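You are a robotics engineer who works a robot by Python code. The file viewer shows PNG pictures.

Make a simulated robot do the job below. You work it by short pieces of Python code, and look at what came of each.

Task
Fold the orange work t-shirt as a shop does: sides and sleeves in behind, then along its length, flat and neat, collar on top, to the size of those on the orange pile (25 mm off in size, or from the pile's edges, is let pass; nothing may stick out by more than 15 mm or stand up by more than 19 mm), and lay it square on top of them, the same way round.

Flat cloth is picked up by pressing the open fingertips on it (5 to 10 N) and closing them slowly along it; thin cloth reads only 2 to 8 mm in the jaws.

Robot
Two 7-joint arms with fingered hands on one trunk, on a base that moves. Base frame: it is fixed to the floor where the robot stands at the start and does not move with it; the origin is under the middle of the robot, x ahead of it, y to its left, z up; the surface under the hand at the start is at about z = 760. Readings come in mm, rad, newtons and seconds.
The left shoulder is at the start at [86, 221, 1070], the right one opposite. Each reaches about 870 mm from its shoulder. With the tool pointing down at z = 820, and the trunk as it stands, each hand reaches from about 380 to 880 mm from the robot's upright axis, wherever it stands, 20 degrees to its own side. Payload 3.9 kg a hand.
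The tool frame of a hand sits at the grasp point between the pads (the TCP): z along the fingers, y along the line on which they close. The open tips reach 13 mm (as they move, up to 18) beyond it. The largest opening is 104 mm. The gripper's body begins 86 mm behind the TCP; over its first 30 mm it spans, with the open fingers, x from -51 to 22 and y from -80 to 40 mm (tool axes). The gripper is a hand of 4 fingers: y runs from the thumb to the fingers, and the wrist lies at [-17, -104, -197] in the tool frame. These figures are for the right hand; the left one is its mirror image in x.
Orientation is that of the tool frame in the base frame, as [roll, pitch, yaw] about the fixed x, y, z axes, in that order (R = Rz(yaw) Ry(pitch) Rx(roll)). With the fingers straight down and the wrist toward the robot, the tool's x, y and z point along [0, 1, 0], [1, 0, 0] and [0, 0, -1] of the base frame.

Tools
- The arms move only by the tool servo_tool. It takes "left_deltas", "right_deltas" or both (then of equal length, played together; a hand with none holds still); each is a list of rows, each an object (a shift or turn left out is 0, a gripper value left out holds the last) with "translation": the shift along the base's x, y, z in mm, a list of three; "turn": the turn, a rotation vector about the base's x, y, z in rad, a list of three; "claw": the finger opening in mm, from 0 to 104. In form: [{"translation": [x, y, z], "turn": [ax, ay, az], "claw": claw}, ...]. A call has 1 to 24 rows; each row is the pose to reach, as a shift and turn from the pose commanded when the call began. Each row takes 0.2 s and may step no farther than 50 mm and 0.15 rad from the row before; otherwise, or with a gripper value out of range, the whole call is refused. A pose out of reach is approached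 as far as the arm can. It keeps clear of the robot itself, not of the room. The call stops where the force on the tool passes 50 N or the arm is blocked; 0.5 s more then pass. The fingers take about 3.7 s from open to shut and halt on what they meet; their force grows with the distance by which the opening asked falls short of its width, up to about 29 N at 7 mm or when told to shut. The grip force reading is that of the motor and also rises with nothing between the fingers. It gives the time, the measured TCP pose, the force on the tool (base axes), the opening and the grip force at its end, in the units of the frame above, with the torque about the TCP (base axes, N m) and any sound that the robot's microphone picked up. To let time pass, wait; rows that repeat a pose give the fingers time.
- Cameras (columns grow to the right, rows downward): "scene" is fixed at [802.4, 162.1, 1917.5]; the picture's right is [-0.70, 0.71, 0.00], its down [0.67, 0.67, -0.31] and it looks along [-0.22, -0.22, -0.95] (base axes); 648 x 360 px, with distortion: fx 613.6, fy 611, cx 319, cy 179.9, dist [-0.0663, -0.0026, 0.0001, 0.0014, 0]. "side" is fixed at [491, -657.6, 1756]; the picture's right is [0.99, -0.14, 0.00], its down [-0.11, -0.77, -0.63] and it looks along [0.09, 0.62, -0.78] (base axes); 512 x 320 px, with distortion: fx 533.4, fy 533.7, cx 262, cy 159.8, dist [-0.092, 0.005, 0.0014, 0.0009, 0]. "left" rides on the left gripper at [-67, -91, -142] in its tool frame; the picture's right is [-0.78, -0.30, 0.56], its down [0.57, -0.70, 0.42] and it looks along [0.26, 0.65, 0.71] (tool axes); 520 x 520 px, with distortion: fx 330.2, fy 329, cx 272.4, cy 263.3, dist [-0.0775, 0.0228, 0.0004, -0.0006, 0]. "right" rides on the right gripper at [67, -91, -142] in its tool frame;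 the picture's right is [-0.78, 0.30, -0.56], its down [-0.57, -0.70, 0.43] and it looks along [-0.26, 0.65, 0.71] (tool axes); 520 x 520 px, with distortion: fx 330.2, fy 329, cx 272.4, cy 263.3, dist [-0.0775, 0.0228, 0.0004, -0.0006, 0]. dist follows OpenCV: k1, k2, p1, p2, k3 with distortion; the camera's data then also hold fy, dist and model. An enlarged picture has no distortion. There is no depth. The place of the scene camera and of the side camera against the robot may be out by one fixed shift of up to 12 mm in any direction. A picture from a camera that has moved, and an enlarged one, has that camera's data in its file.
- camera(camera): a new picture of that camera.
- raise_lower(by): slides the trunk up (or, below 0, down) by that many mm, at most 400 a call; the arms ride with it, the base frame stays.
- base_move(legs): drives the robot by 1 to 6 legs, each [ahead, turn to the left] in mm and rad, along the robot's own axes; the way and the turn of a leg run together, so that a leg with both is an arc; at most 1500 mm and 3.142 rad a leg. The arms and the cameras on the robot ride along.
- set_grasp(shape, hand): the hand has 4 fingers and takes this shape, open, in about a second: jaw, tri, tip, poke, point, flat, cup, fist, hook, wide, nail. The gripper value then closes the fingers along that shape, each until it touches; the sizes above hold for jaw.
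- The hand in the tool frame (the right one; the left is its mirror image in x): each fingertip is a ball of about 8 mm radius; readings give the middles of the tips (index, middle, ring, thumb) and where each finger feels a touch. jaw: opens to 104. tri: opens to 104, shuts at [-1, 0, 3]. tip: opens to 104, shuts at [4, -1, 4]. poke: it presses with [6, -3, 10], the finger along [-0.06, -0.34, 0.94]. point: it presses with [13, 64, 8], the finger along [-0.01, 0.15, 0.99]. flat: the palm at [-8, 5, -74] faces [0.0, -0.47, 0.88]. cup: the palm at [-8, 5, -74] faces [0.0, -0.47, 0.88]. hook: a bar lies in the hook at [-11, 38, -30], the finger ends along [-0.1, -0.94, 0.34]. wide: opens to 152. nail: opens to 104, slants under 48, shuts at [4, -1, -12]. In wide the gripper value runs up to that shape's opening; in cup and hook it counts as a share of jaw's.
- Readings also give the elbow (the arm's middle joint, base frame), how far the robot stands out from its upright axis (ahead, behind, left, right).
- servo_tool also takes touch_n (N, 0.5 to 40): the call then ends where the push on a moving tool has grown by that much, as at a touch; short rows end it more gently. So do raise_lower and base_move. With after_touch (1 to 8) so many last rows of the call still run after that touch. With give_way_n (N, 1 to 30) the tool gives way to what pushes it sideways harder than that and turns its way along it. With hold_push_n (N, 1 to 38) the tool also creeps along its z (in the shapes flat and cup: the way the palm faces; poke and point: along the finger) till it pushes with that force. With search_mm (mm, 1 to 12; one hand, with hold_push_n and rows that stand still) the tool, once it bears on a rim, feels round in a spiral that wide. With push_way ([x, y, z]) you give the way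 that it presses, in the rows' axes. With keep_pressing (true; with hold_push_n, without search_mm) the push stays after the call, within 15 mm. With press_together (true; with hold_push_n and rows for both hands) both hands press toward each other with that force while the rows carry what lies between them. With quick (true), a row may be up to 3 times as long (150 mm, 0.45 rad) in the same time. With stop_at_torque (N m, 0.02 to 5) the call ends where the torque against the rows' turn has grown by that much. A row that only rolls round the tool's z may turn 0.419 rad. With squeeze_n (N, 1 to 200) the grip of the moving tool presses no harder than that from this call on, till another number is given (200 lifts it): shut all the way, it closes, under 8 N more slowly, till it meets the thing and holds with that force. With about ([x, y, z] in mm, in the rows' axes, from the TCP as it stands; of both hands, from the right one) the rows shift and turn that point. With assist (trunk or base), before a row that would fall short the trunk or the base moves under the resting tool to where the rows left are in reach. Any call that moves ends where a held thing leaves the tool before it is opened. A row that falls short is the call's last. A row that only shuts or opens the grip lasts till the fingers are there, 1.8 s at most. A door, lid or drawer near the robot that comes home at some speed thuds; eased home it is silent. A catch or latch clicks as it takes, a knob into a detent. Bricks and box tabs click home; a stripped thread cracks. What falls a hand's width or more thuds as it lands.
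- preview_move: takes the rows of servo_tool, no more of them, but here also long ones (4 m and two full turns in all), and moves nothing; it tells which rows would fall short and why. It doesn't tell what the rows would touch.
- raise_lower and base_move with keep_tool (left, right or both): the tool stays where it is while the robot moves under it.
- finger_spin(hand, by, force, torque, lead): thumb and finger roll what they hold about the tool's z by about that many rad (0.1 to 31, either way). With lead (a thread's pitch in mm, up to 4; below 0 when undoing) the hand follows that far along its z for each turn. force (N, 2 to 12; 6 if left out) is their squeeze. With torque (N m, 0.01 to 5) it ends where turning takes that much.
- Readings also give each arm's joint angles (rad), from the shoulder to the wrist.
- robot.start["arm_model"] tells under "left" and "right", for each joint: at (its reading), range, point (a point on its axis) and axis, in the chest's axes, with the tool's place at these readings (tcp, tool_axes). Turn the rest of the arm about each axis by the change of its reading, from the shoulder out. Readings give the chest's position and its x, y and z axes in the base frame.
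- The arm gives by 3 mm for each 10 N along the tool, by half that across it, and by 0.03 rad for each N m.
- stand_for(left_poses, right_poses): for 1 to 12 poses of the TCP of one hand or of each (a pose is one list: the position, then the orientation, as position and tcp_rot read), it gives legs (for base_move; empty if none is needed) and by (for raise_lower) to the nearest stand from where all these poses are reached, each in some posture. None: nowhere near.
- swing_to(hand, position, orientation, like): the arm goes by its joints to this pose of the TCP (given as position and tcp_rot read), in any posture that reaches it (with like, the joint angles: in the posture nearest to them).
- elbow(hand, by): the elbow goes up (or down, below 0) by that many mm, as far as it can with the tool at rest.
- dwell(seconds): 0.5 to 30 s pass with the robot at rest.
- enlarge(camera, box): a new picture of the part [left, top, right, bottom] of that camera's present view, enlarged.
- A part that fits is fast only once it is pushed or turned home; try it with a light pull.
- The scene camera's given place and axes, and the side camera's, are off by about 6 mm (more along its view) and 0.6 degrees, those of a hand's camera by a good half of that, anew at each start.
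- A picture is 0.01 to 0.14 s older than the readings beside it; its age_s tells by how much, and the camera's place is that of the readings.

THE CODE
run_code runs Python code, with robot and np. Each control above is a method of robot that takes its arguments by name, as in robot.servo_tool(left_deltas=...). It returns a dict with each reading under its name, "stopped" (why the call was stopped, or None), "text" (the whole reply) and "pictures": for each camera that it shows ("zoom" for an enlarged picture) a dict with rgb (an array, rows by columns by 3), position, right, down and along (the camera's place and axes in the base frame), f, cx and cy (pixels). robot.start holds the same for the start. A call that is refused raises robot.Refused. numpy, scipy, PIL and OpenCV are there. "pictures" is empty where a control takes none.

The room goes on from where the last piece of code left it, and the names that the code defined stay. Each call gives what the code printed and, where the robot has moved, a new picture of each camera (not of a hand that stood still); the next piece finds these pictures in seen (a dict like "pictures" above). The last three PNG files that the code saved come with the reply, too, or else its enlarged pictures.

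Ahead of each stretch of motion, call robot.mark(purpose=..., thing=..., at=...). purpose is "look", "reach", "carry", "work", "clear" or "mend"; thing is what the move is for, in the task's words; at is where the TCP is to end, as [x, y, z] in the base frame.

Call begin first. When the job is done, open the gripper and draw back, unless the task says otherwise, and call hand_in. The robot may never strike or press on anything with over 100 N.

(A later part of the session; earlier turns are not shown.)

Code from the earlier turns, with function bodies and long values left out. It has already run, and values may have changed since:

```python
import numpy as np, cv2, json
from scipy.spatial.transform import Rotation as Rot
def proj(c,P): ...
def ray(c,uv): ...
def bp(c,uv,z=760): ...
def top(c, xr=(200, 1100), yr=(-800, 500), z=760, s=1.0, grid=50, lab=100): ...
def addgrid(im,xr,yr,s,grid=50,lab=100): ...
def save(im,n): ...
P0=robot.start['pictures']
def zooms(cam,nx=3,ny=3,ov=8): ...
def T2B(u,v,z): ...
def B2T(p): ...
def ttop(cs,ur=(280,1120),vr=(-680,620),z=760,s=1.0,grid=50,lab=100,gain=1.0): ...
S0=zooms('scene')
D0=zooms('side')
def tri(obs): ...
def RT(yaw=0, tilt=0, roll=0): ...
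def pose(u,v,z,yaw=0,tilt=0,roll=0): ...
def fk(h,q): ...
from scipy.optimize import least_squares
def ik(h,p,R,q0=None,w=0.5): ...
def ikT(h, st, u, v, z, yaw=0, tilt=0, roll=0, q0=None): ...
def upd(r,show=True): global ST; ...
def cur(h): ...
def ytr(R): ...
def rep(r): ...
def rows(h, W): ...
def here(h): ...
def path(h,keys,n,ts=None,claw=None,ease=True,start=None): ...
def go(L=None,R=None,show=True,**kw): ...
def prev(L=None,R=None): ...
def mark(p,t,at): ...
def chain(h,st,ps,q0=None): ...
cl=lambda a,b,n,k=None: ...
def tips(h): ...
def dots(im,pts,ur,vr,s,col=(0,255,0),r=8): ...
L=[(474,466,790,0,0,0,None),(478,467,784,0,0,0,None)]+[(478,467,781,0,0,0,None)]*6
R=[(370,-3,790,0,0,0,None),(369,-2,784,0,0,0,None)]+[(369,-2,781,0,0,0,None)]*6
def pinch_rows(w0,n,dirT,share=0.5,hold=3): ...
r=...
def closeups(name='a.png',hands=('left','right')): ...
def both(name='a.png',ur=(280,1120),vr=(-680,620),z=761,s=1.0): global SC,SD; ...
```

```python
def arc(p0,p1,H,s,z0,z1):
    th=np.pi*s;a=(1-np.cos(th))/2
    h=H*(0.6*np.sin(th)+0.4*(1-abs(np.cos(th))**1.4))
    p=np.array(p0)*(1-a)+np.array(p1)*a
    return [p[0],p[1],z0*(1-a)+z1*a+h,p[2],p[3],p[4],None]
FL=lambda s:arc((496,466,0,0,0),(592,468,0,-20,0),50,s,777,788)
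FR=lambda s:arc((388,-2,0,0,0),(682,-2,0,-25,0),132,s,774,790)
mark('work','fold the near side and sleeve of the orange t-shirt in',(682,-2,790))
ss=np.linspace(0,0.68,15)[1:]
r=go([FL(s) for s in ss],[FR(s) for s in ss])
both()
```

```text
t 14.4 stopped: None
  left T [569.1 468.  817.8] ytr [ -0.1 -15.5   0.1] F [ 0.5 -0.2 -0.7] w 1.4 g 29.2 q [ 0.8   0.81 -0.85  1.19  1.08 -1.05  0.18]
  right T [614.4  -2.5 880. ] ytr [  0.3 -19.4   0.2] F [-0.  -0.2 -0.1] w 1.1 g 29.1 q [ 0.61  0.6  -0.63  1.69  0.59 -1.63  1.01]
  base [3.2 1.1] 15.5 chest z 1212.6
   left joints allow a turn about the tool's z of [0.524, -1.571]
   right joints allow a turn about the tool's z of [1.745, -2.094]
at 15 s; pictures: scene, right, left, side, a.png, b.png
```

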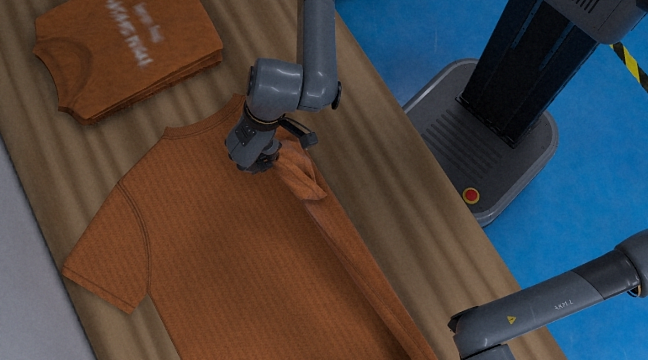

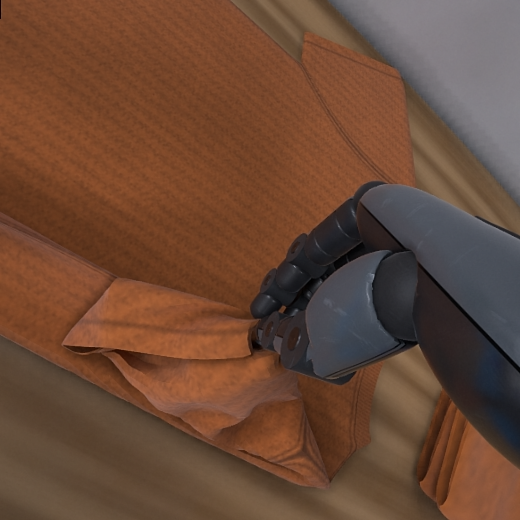

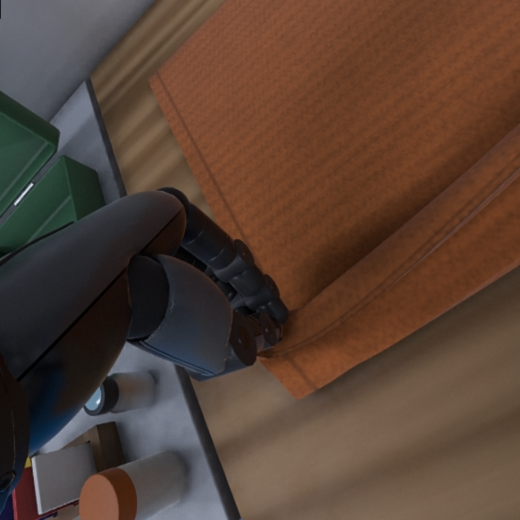

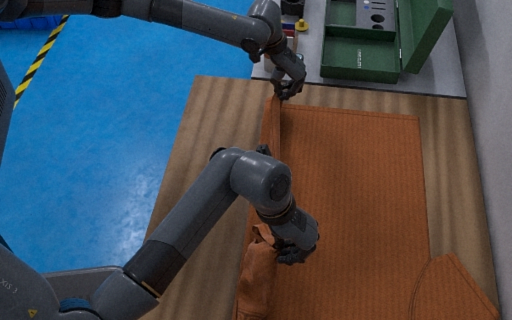

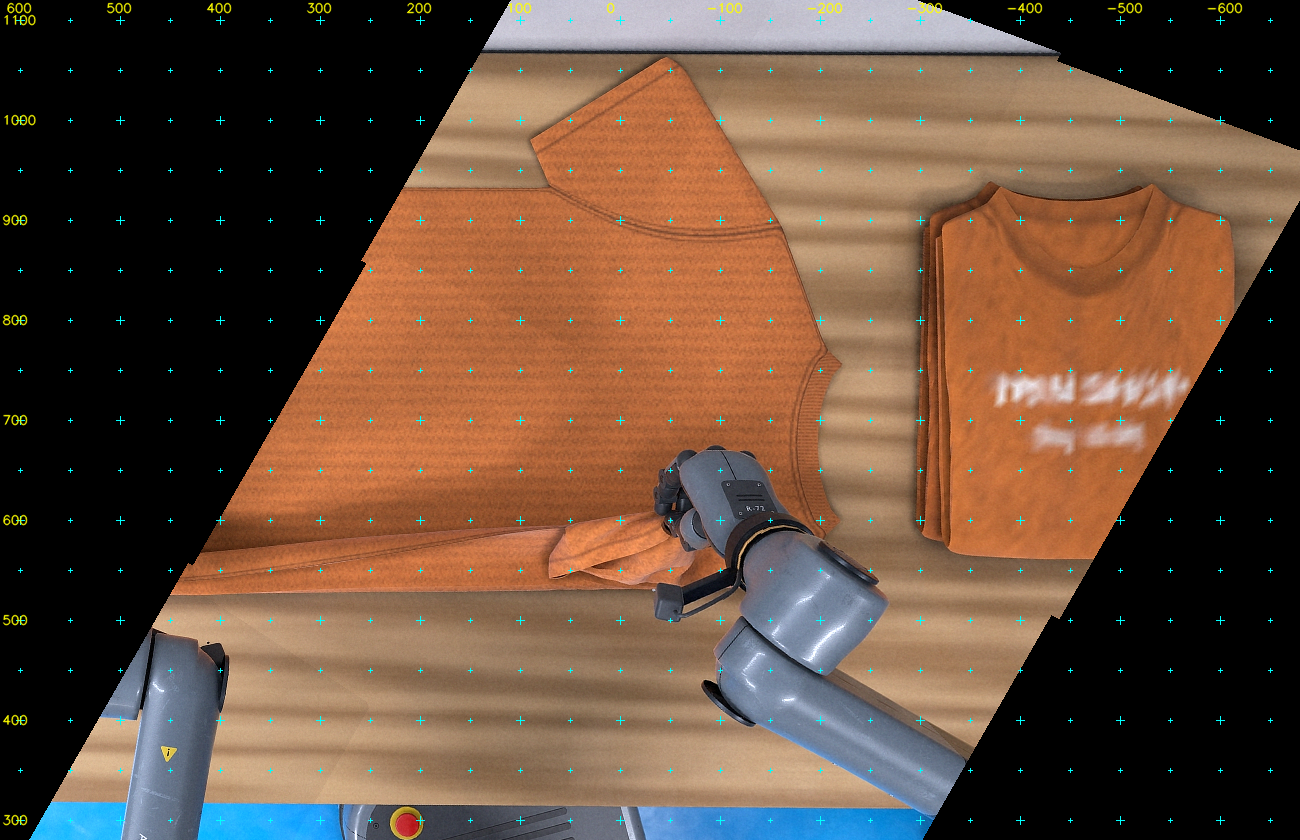

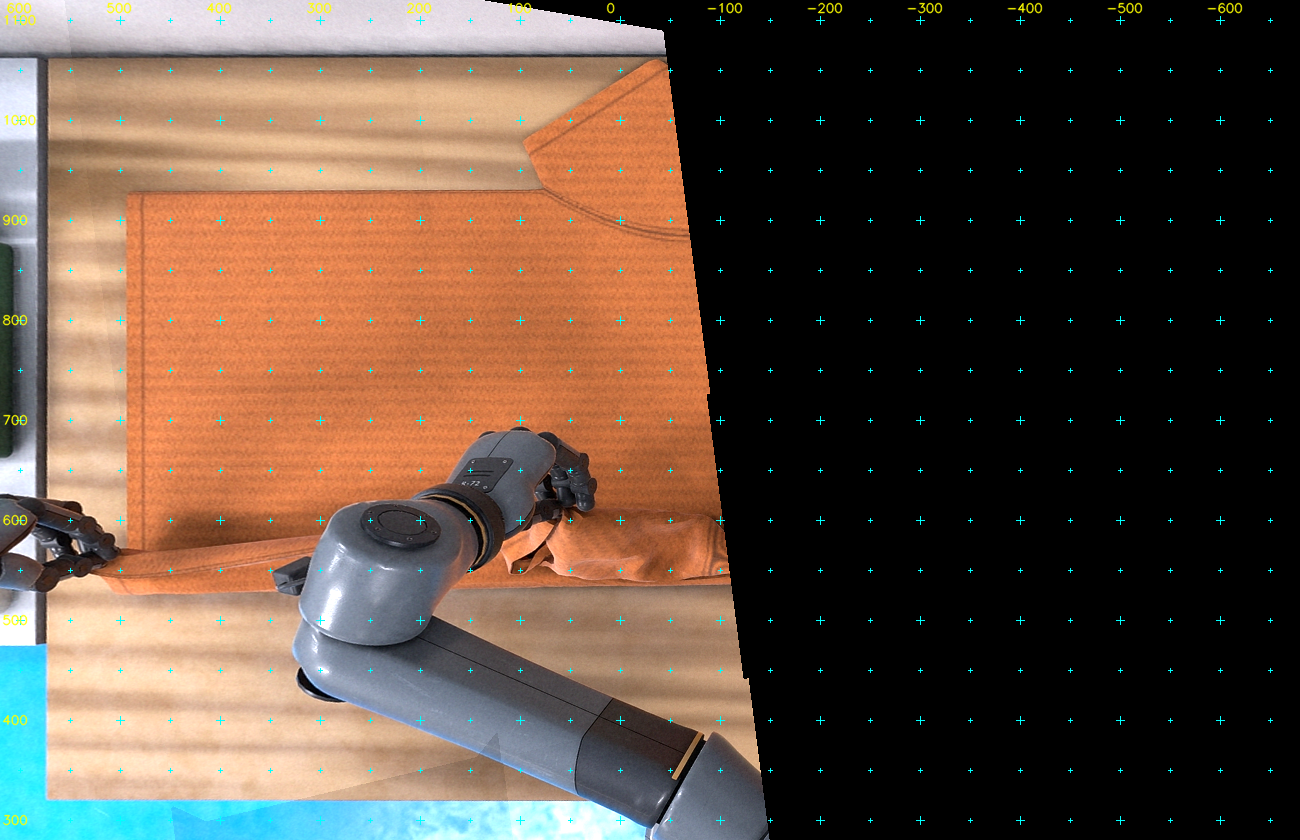

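```python
mark('work','fold the near side and sleeve of the orange t-shirt in',(680,-2,785))
L=path('left',[(587,468,802,0,-14,0),(598,468,785,0,-10,0)],8)
R=path('right',[(655,-2,835,0,-17,0),(680,-2,785,0,-12,0)],8)
r=go(L,R)
both()
```

```text
t 16.9 stopped: None
  left T [598.9 467.7 785. ] ytr [ -0.2 -10.2  -0.2] F [ 0.3 -0.   0.3] w 1.4 g 28.9 q [ 0.82  0.7  -0.86  1.01  1.06 -0.89  0.1 ]
  right T [680.1  -2.  784.2] ytr [ -0.2 -12.2   0. ] F [-0.1 -0.   0.2] w 0.4 g 29.1 q [ 0.65  0.51 -0.76  1.3   0.45 -1.24  0.99]
  base [3.2 1.1] 15.5 chest z 1213.2
   left joints allow a turn about the tool's z of [0.349, -1.396]
   right joints allow a turn about the tool's z of [1.047, -1.396]
at 17 s; pictures: scene, right, left, side, a.png, b.png
```

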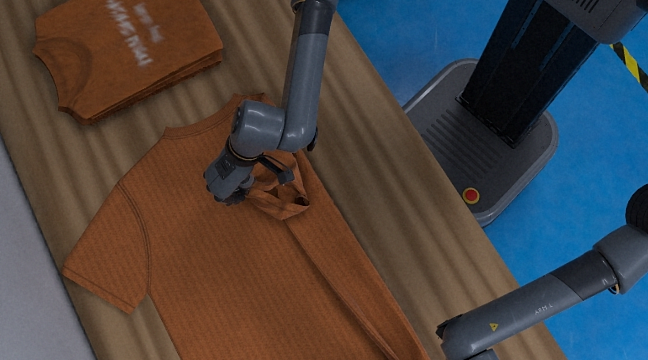

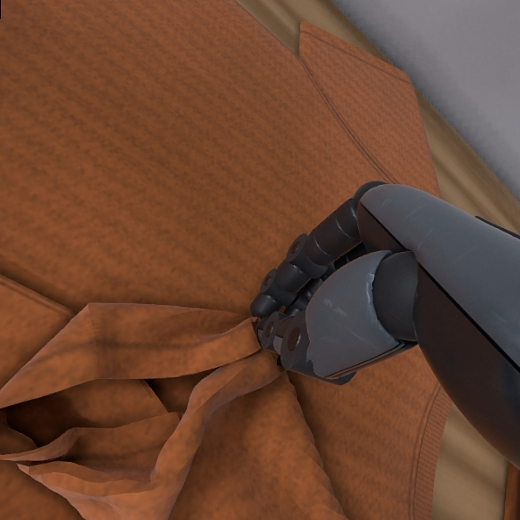

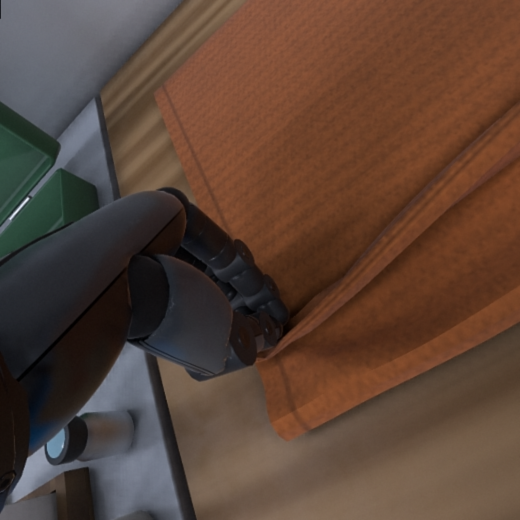

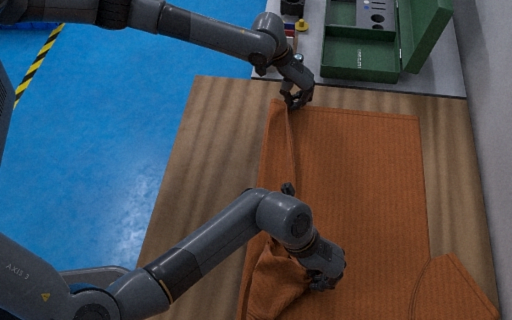

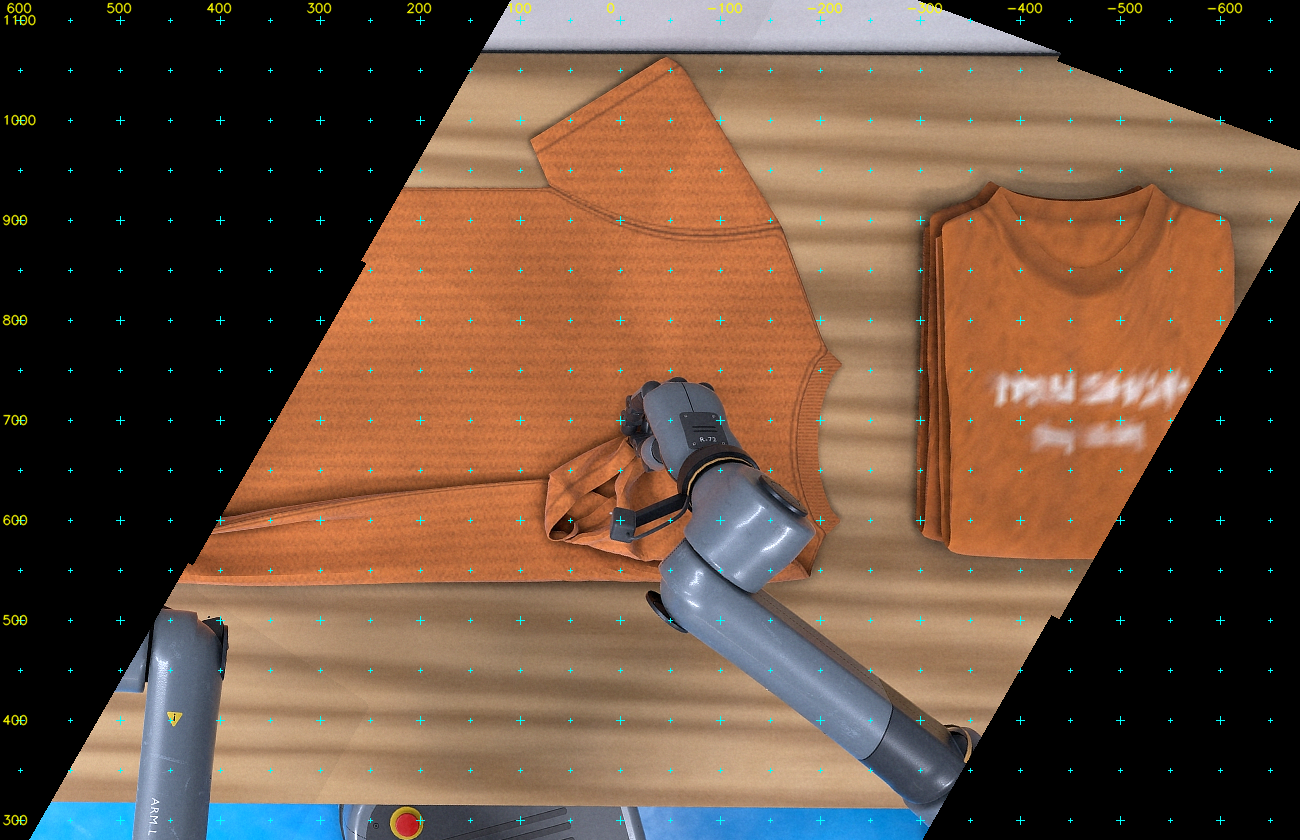

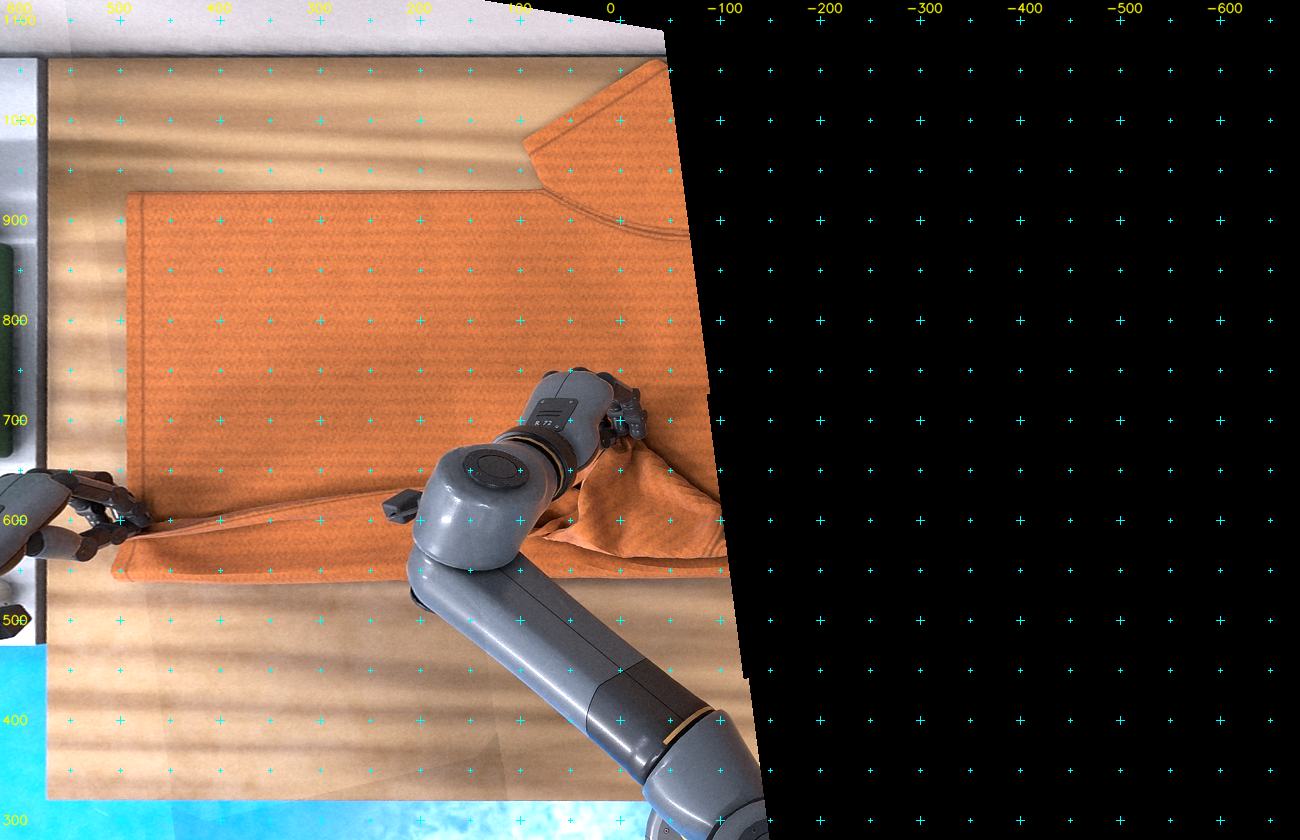

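```python
mark('clear','near side and sleeve of the orange t-shirt',(770,-2,880))
L=[];R=[]
for i in range(1,9):
    w=5.2*i
    L.append((599+w*0.5,468,785-0.5*i,0,-10+1.25*i,0,w)); R.append((680+w*0.5,-2,784-0.4*i,0,-12+1.5*i,0,w))
L+= [(632,468,781,0,2,0,42),(646,468,782,0,4,0,42),(660,468,787,0,6,0,42),(672,466,802,0,7,0,42),(680,462,830,0,7,0,42),(684,458,862,0,6,0,42),(685,455,885,0,5,0,42),(685,455,895,0,5,0,42)]
R+= [(714,-2,781,0,1,0,42),(730,-2,782,0,2,0,42),(746,-2,788,0,3,0,42),(760,-4,804,0,4,0,42),(770,-8,832,0,5,0,42),(775,-12,864,0,5,0,42),(777,-15,887,0,5,0,42),(777,-15,897,0,5,0,42)]
r=go(L,R)
both()
```

```text
t 20.7 stopped: None
  left T [684.9 455.  894.9] ytr [ 0.3  5.5 -0. ] F [-0.4  0.3  0. ] w 42.5 g 0.1 q [ 0.93  0.7  -0.82  1.05  0.99 -0.78  0.19]
  right T [777.2 -15.  897.6] ytr [-0.   4.8 -0.3] F [ 0.  -0.4  0. ] w 38.2 g 0.1 q [ 0.79  0.58 -0.73  1.27  0.34 -1.14  0.99]
  base [3.2 1.1] 15.5 chest z 1212.8
   left joints allow a turn about the tool's z of [0.349, -1.396]
   right joints allow a turn about the tool's z of [1.222, -1.396]
at 21 s; pictures: scene, right, left, side, a.png, b.png
```

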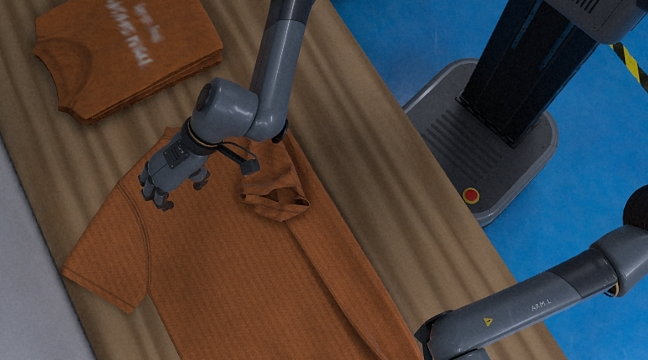

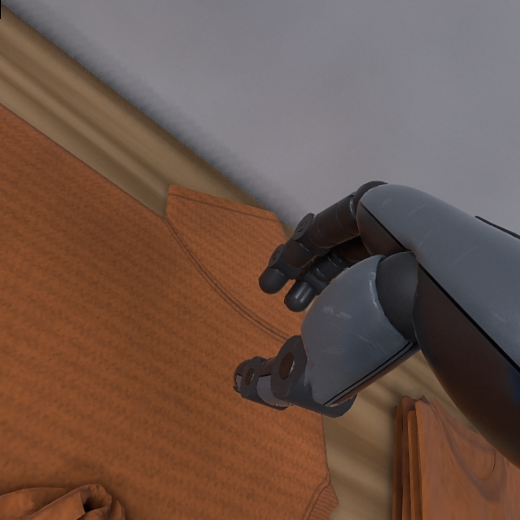

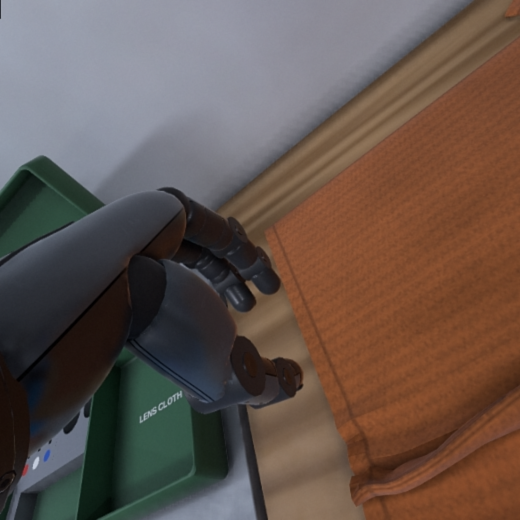

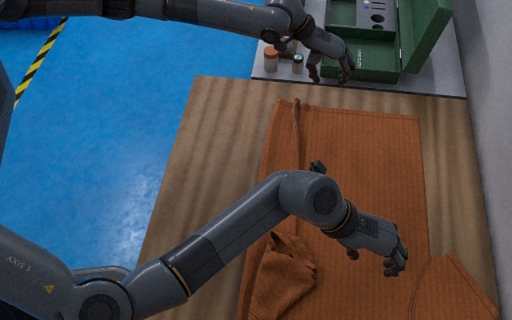

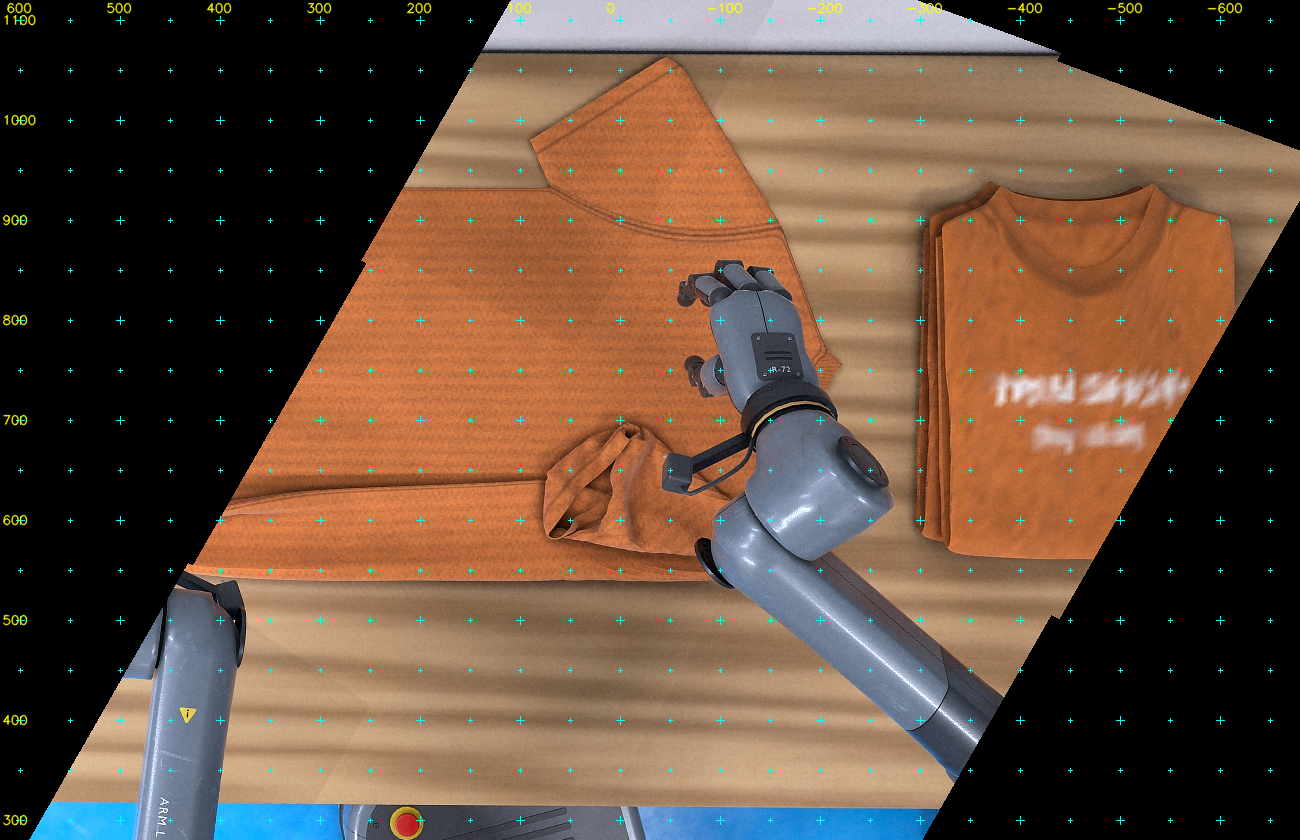

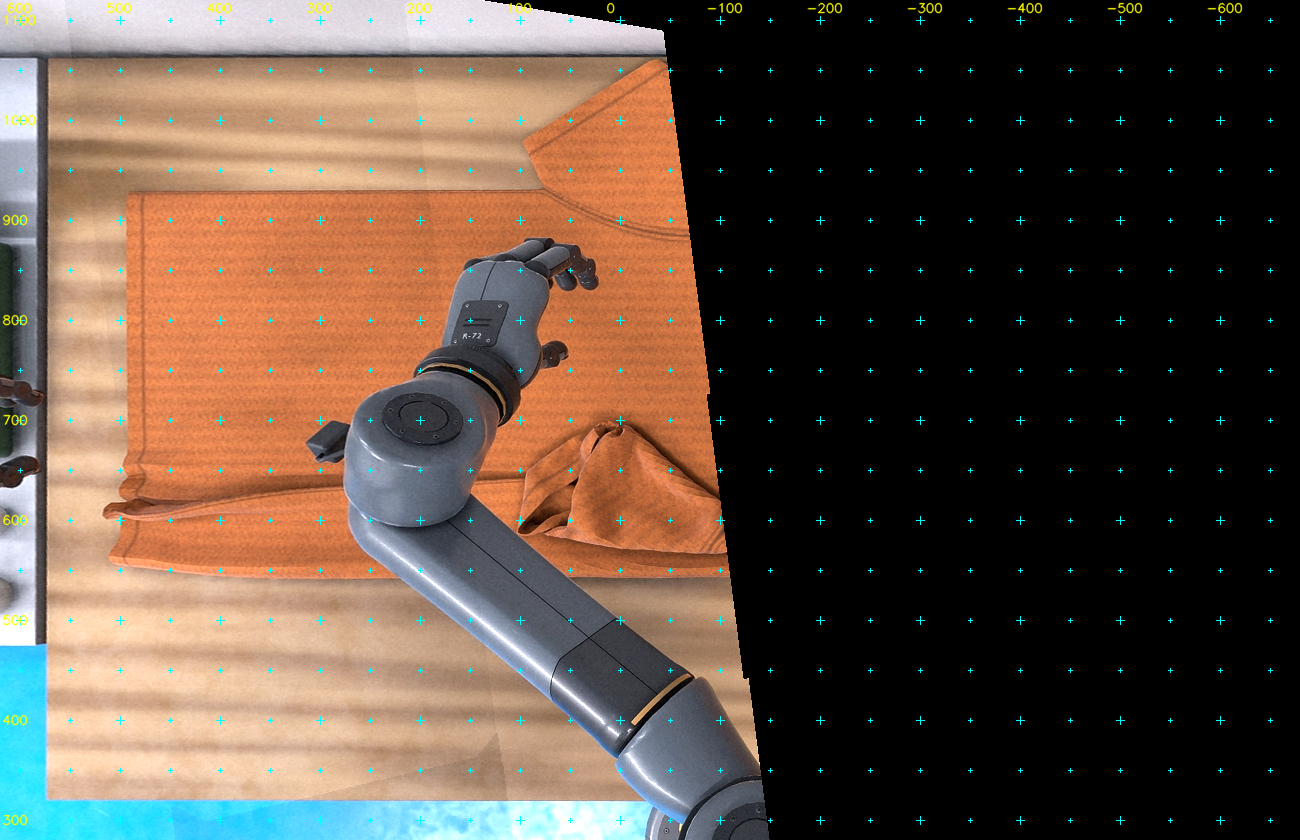

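```python
def zoomT(cam,u,v,z=770,half=110,gain=1.5,size=None):
    c=robot.camera(camera=cam)['pictures'][cam] if cam in('left','right') else P0[cam]
    p=T2B(u,v,z);uv=proj(c,p);d=(p-c['position'])@c['along'];r=half*c['f']/d
    H,W=c['rgb'].shape[:2];ar=W/H
    b=[max(0,uv[0]-r*ar),max(0,uv[1]-r),min(W,uv[0]+r*ar),min(H,uv[1]+r)]
    zc=robot.enlarge(camera=cam,box=[int(x) for x in b])['pictures']['zoom']
    return zc
def br(c,g=1.6,f=1): 
    im=np.clip(c['rgb']*float(g),0,255).astype(np.uint8)
    return cv2.resize(im,None,fx=f,fy=f,interpolation=cv2.INTER_CUBIC) if f!=1 else im
za=zoomT('scene',620,0,half=90);zb=zoomT('side',620,0,half=90);zc=zoomT('side',600,440,half=70)
save(br(za,1.8,2),'a.png');save(np.vstack([br(zb,1.6,1.8)[:, :900],br(zc,1.6,1.8)[:, :900]]),'b.png')
zd=robot.enlarge(camera='left',box=[330,350,520,520])['pictures']['zoom'];ze=robot.enlarge(camera='right',box=[0,400,150,520])['pictures']['zoom']
save(np.vstack([br(zd),br(ze)]),'c.png')
print(za['rgb'].shape,zb['rgb'].shape,zc['rgb'].shape,zd['rgb'].shape)
```

```text
(359, 648, 3) (320, 512, 3) (320, 512, 3) (520, 520, 3)
at 21 s; pictures: a.png, b.png, c.png
```

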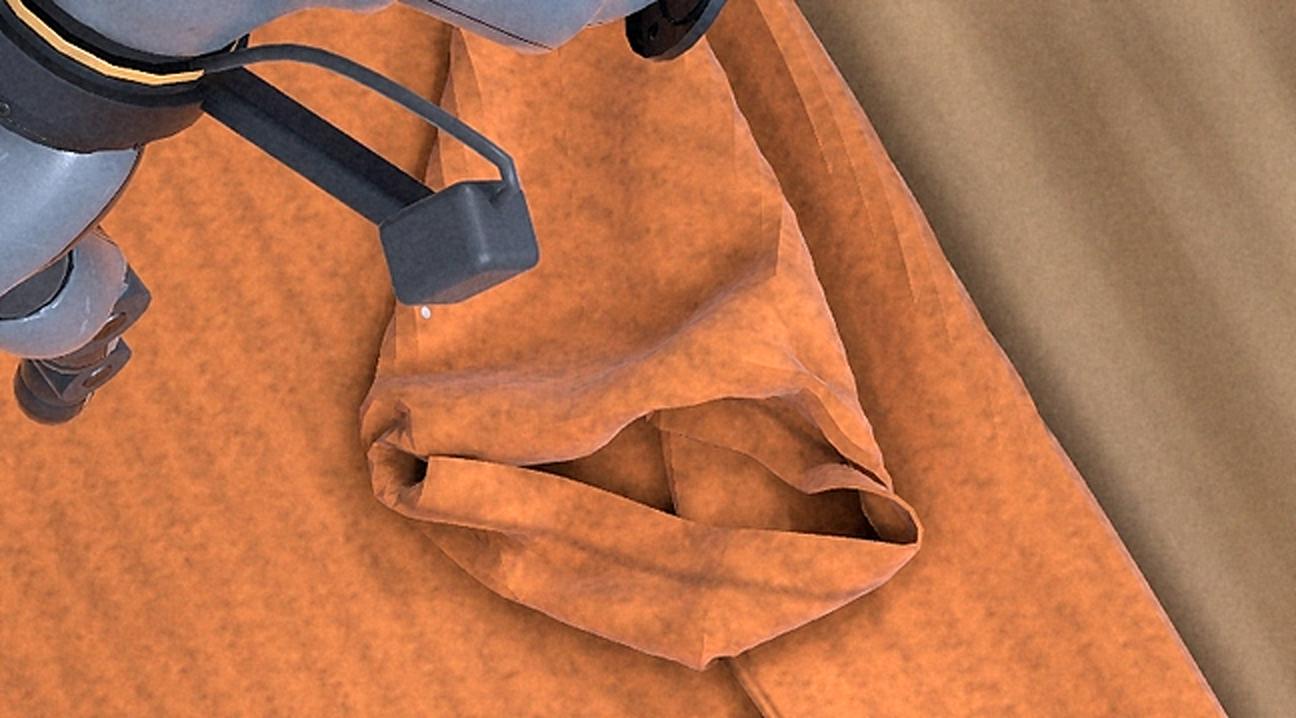

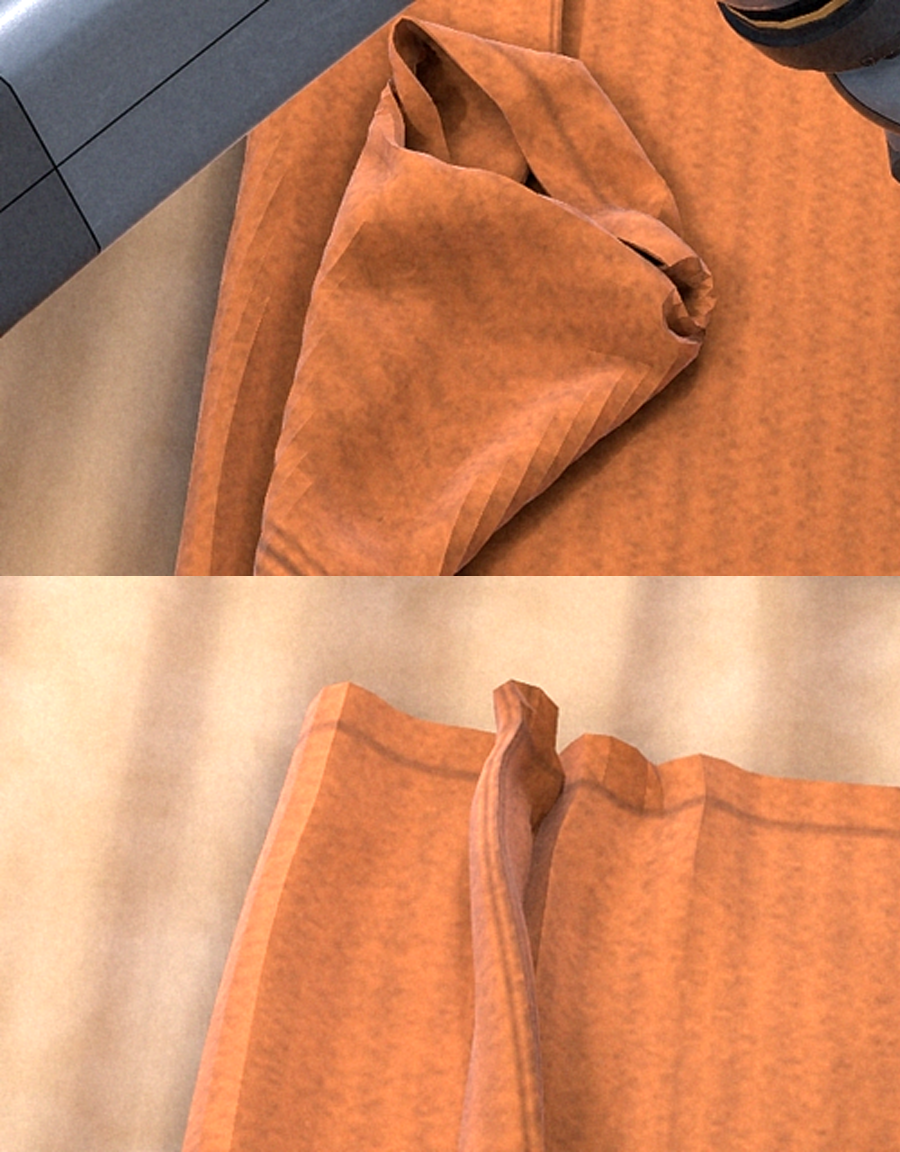

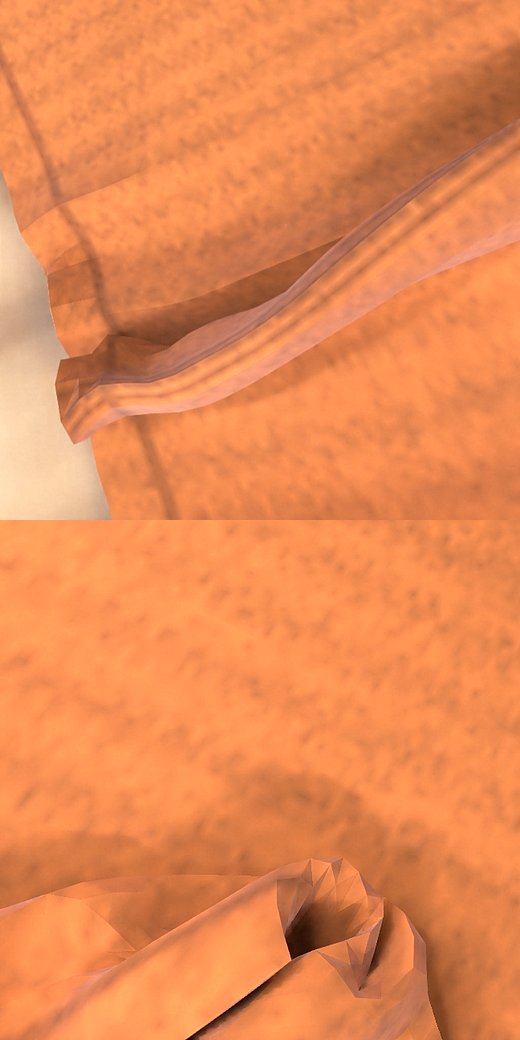

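```python
def gray(im): 
    g=im.astype(np.float32)@np.array([.5,.35,.15],np.float32);return np.log(g+8)
def hp(g,s1=0.8,s2=6): return cv2.GaussianBlur(g,(0,0),s1)-cv2.GaussianBlur(g,(0,0),s2)
def ncc(a,b,s):
    B=lambda x:cv2.GaussianBlur(x,(0,0),s)
    return B(a*b)/np.sqrt(B(a*a)*B(b*b)+1e-10)
# local shifts between scene and side on the flat shirt
for (u,v) in [(700,150),(880,150),(930,40),(760,300),(600,380),(800,-60),(460,380)]:
    ur,vr=(u-50,u+50),(v-50,v+50)
    a=hp(gray(ttop(S0,ur,vr,762,2,grid=0)),1.2,8);b=hp(gray(ttop(D0,(ur[0]-15,ur[1]+15),(vr[0]-15,vr[1]+15),762,2,grid=0)),1.2,8)
    m=cv2.matchTemplate(b,a,cv2.TM_CCOEFF_NORMED);i=np.unravel_index(m.argmax(),m.shape)
    print(u,v,'side-scene du,dv',15-i[0]/2,15-i[1]/2,round(float(m.max()),2))
```

```text
700 150 side-scene du,dv 0.5 5.5 0.7
880 150 side-scene du,dv -1.5 6.5 0.81
930 40 side-scene du,dv -1.5 7.5 0.8
760 300 side-scene du,dv -13.5 5.0 0.06
600 380 side-scene du,dv 0.0 2.0 0.1
800 -60 side-scene du,dv 0.5 8.5 0.13
460 380 side-scene du,dv 1.5 1.5 0.36
at 21 s; pictures: none, as the robot has not moved
```

```python
def adj(c,x):
    if isinstance(c,list): return [adj(k,x) for k in c]
    R=Rot.from_rotvec(x[3:]).as_matrix();d=dict(c);d['position']=c['position']+x[:3]
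    for k in('right','down','along'): d[k]=R@c[k]
    return d
pairs=[]
for SS,DD in ((S0,D0),(SC,SD)):
  for u in range(400,1041,60):
    for v in range(-100,460,60):
        ur,vr=(u-40,u+40),(v-40,v+40)
        A=ttop(SS,ur,vr,762,2,grid=0);Bm=ttop(DD,(ur[0]-15,ur[1]+15),(vr[0]-15,vr[1]+15),762,2,grid=0)
        if (A.sum(2)==0).any() or (Bm.sum(2)==0).any(): continue
        if SS is SC and u<720: continue
        m=cv2.matchTemplate(hp(gray(Bm),1.2,8),hp(gray(A),1.2,8),cv2.TM_CCOEFF_NORMED);i=np.unravel_index(m.argmax(),m.shape)
        du,dv=15-i[0]/2,15-i[1]/2
        if m.max()>.55 and abs(du)<5 and 0<dv<11: pairs.append((u,v,du,dv))
pairs=np.array(pairs);print(len(pairs),pairs[:,:2].min(0),pairs[:,:2].max(0))
uvs=proj(P0['side'],T2B(pairs[:,0]+pairs[:,2],pairs[:,1]+pairs[:,3],np.full(len(pairs),762.)))
def f(x): 
    p=B2T(bp(adj(P0['side'],x),uvs,762));return np.r_[(p[:,:2]-pairs[:,:2]).ravel(),x[:3]/8,x[3:]/0.014]
s=least_squares(f,np.zeros(6),loss='soft_l1',x_scale=[5,5,5,.01,.01,.01]);XS=s.x;print(XS,np.std(f(XS)[:-6]))
def sweep(A,B,ur,vr,zs,s=1.5,sig=5):
    sc=[]
    for z in zs:
        a=hp(gray(ttop(A,ur,vr,z,s,grid=0)),.9,4);b=hp(gray(ttop(B,ur,vr,z,s,grid=0)),.9,4);sc.append(ncc(np.clip(a,-.06,.06),np.clip(b,-.06,.06),sig))
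    sc=np.array(sc);return np.array(zs)[sc.argmax(0)],sc.max(0)
def hshow(Hm,Q,ur,vr,s,z0=760,z1=810,q=.4):
    im=cv2.applyColorMap(np.clip((Hm-z0)/(z1-z0)*255,0,255).astype(np.uint8),cv2.COLORMAP_TURBO)[...,::-1].copy();im[Q<q]=40
    for u in range(int(np.ceil(ur[0]/20))*20+20,ur[1],20):
        for v in range(int(np.ceil(vr[0]/20))*20+20,vr[1],20):
            i,j=int((ur[1]-u)*s),int((vr[1]-v)*s)
            if Q[i,j]>q: cv2.putText(im,str(int(round(Hm[i,j]-760))),(j-8,i+4),0,.36,(255,255,255),1,cv2.LINE_AA)
    return addgrid(im,ur,vr,s,100,100)
ur,vr=(520,740),(-120,120)
A=[zoomT('scene',620,0,half=130)];B=adj([zoomT('side',620,0,half=110)],XS)
Hm,Q=sweep(A,B,ur,vr,np.arange(756,816,1.),s=2.5,sig=8)
save(np.hstack([ttop(A,ur,vr,780,2.5,grid=20,gain=1.6),hshow(Hm,Q,ur,vr,2.5)]),'a.png')
def triT(obs): p,e=tri(obs);return np.round(B2T(p),1),e
zb2=adj(zb,XS)
for n,pa,pb in [('loop',(918,535),(403,20)),('armpit',(705,668),(582,62)),('pinch',(428,460),(665,267)),('ridge',(800,392),(388,142)),('knee',(778,270),(358,222))]:
    print(n,triT([(za,np.array(pa)/2),(zb2,np.array(pb)/1.8)]))
```

```text
35 [460. -40.] [1000.  380.]
[-7.76395901e+00 -1.45570802e+01  7.40838587e+00  4.01862197e-03
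 -9.48228422e-04 -4.47453381e-03] 0.20166927638347093
loop (array([587.5,  77.7, 789.8]), [array([-2.1,  1. ]), array([-1.8, -0.4])])
armpit (array([647.9,  77.6, 775.7]), [array([-1.5,  0.7]), array([-1.3, -0.2])])
pinch (array([ 6.813e+02, -4.000e-01,  7.868e+02]), [array([ 1.3, -0.6]), array([1.2, 0.3])])
ridge (array([591.3,  31.1, 789.9]), [array([ 4.1, -2. ]), array([3.9, 0.9])])
knee (array([583. ,   0.8, 791.7]), [array([-0.1,  0. ]), array([-0.1,  0. ])])
at 21 s; pictures: a.png
```

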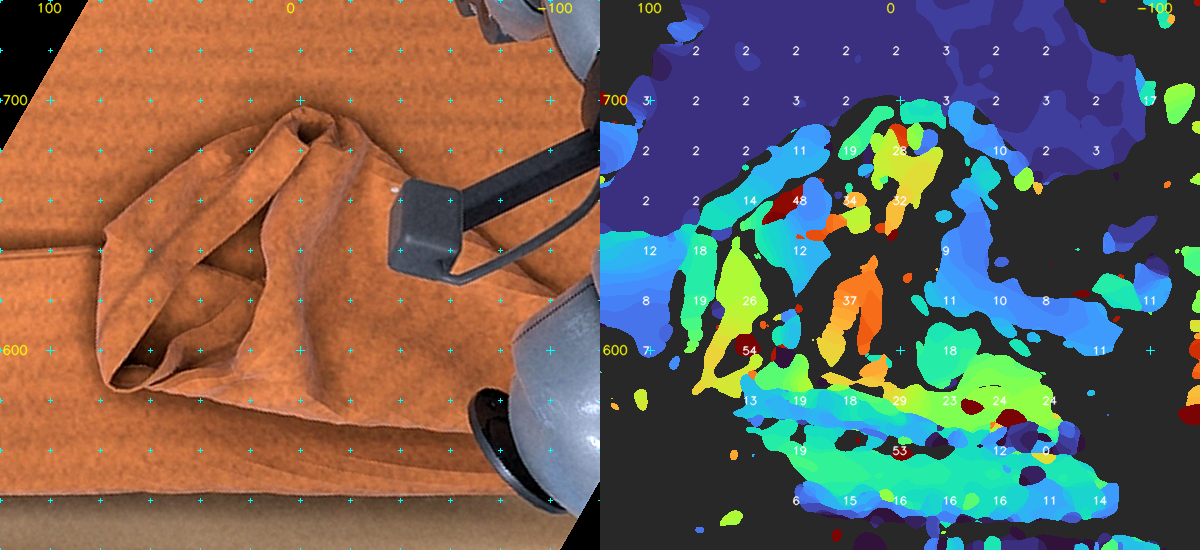

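```python
mark('reach','near fold of the orange t-shirt',(582,6,812))
n=10
L=path('left',[(630,464,855,0,15,0),(605,468,812,0,20,0)],n,claw=44)
R=path('right',[(640,2,870,0,16,0),(582,6,815,0,22,0)],n,claw=cl(40,52,n))
r=go(L,R)
ur,vr=(500,720),(340,560);a=dots(ttop(robot.camera(camera='left')['pictures']['left'],ur,vr,772,3,grid=25,lab=50,gain=1.4),tips('left'),ur,vr,3)
ur,vr=(500,720),(-100,120);b=dots(ttop(robot.camera(camera='right')['pictures']['right'],ur,vr,778,3,grid=25,lab=50,gain=1.4),tips('right'),ur,vr,3)
save(np.hstack([a,b]),'a.png')
```

```text
t 23.1 stopped: None
  left T [604.4 467.9 811. ] ytr [ 0.1 19.7  0. ] F [-0.1 -0.   0.9] w 43.6 g 0.0 q [ 0.45  0.8  -0.67  1.36  0.61 -0.38  0.38]
  right T [581.8   6.6 814.8] ytr [-0.3 22.2  0.2] F [-0.2 -0.1  0.3] w 50.0 g 0.1 q [ 0.25  0.64 -0.95  1.81 -0.48 -1.21  1.54]
  base [3.2 1.1] 15.5 chest z 1212.0
   left joints allow a turn about the tool's z of [0.175, -2.443]
   right joints allow a turn about the tool's z of [1.92, -1.92]
at 23 s; pictures: scene, right, left, side, a.png
```

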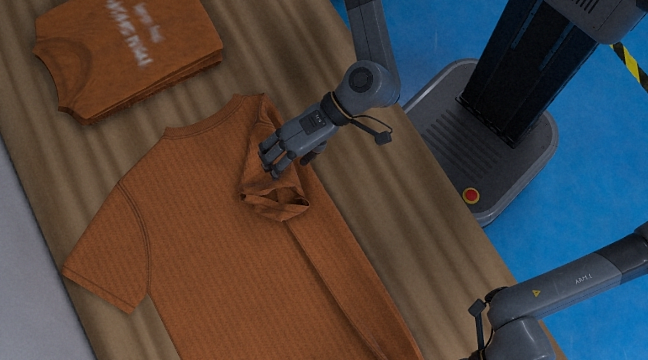

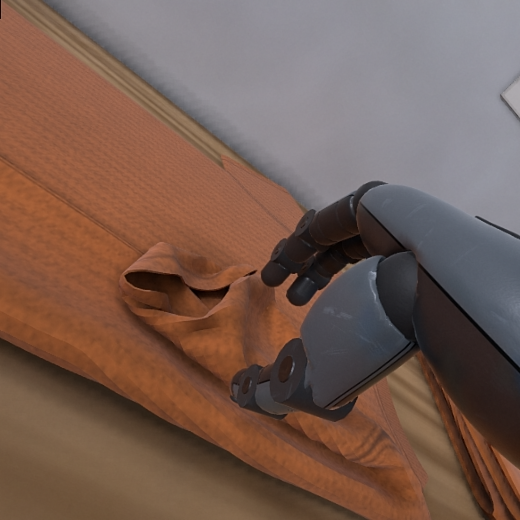

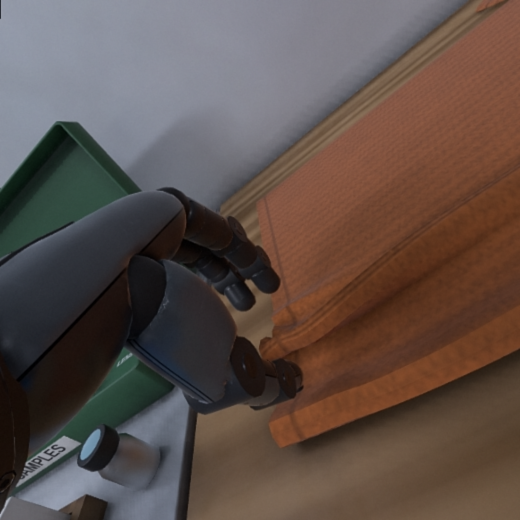

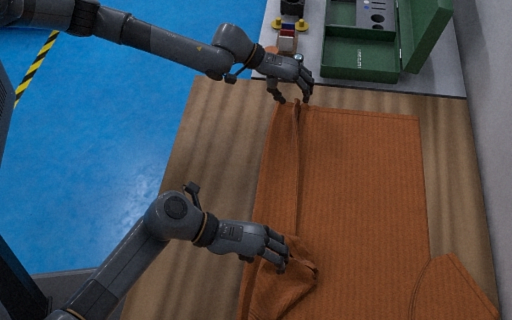

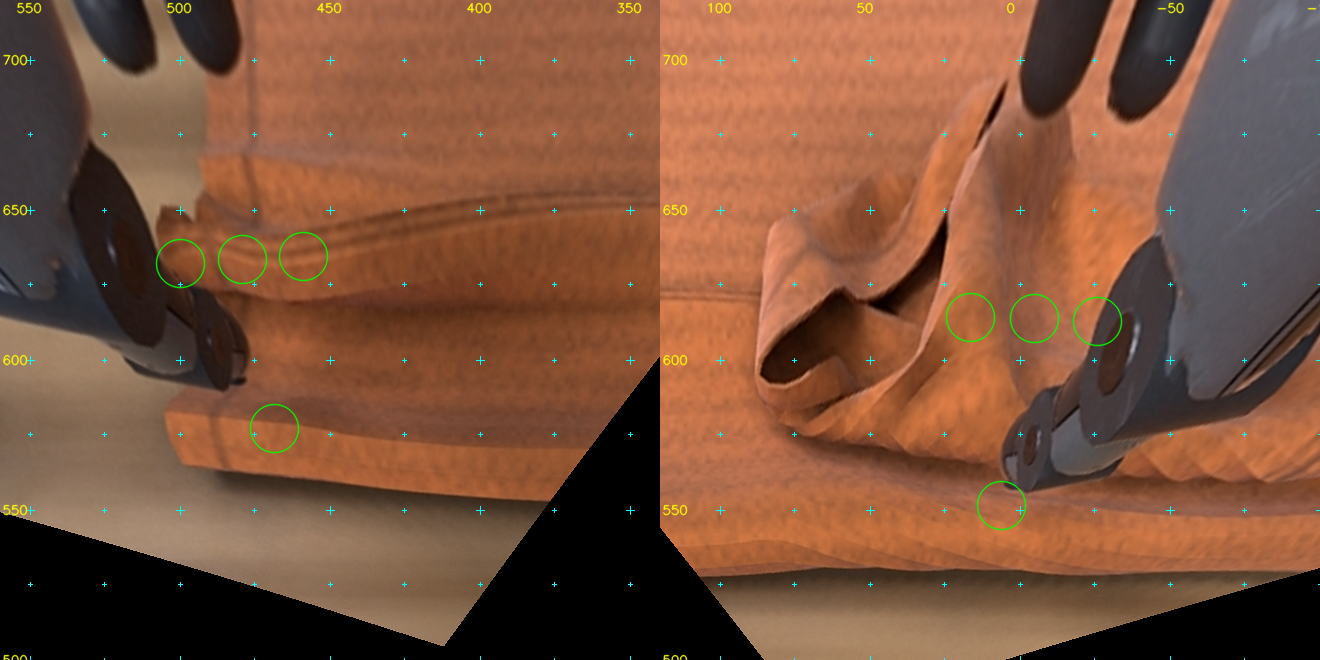

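```python
zr=robot.enlarge(camera='right',box=[105,210,305,410])['pictures']['zoom']
zr2=robot.enlarge(camera='right',box=[270,360,450,520])['pictures']['zoom']
save(br(zr,1.7,2),'a.png')
za=zoomT('scene',600,-60,half=120);save(br(za,1.8,2),'b.png');save(br(zr2,1.7,1.5),'c.png')
```

```text
at 23 s; pictures: a.png, b.png, c.png
```

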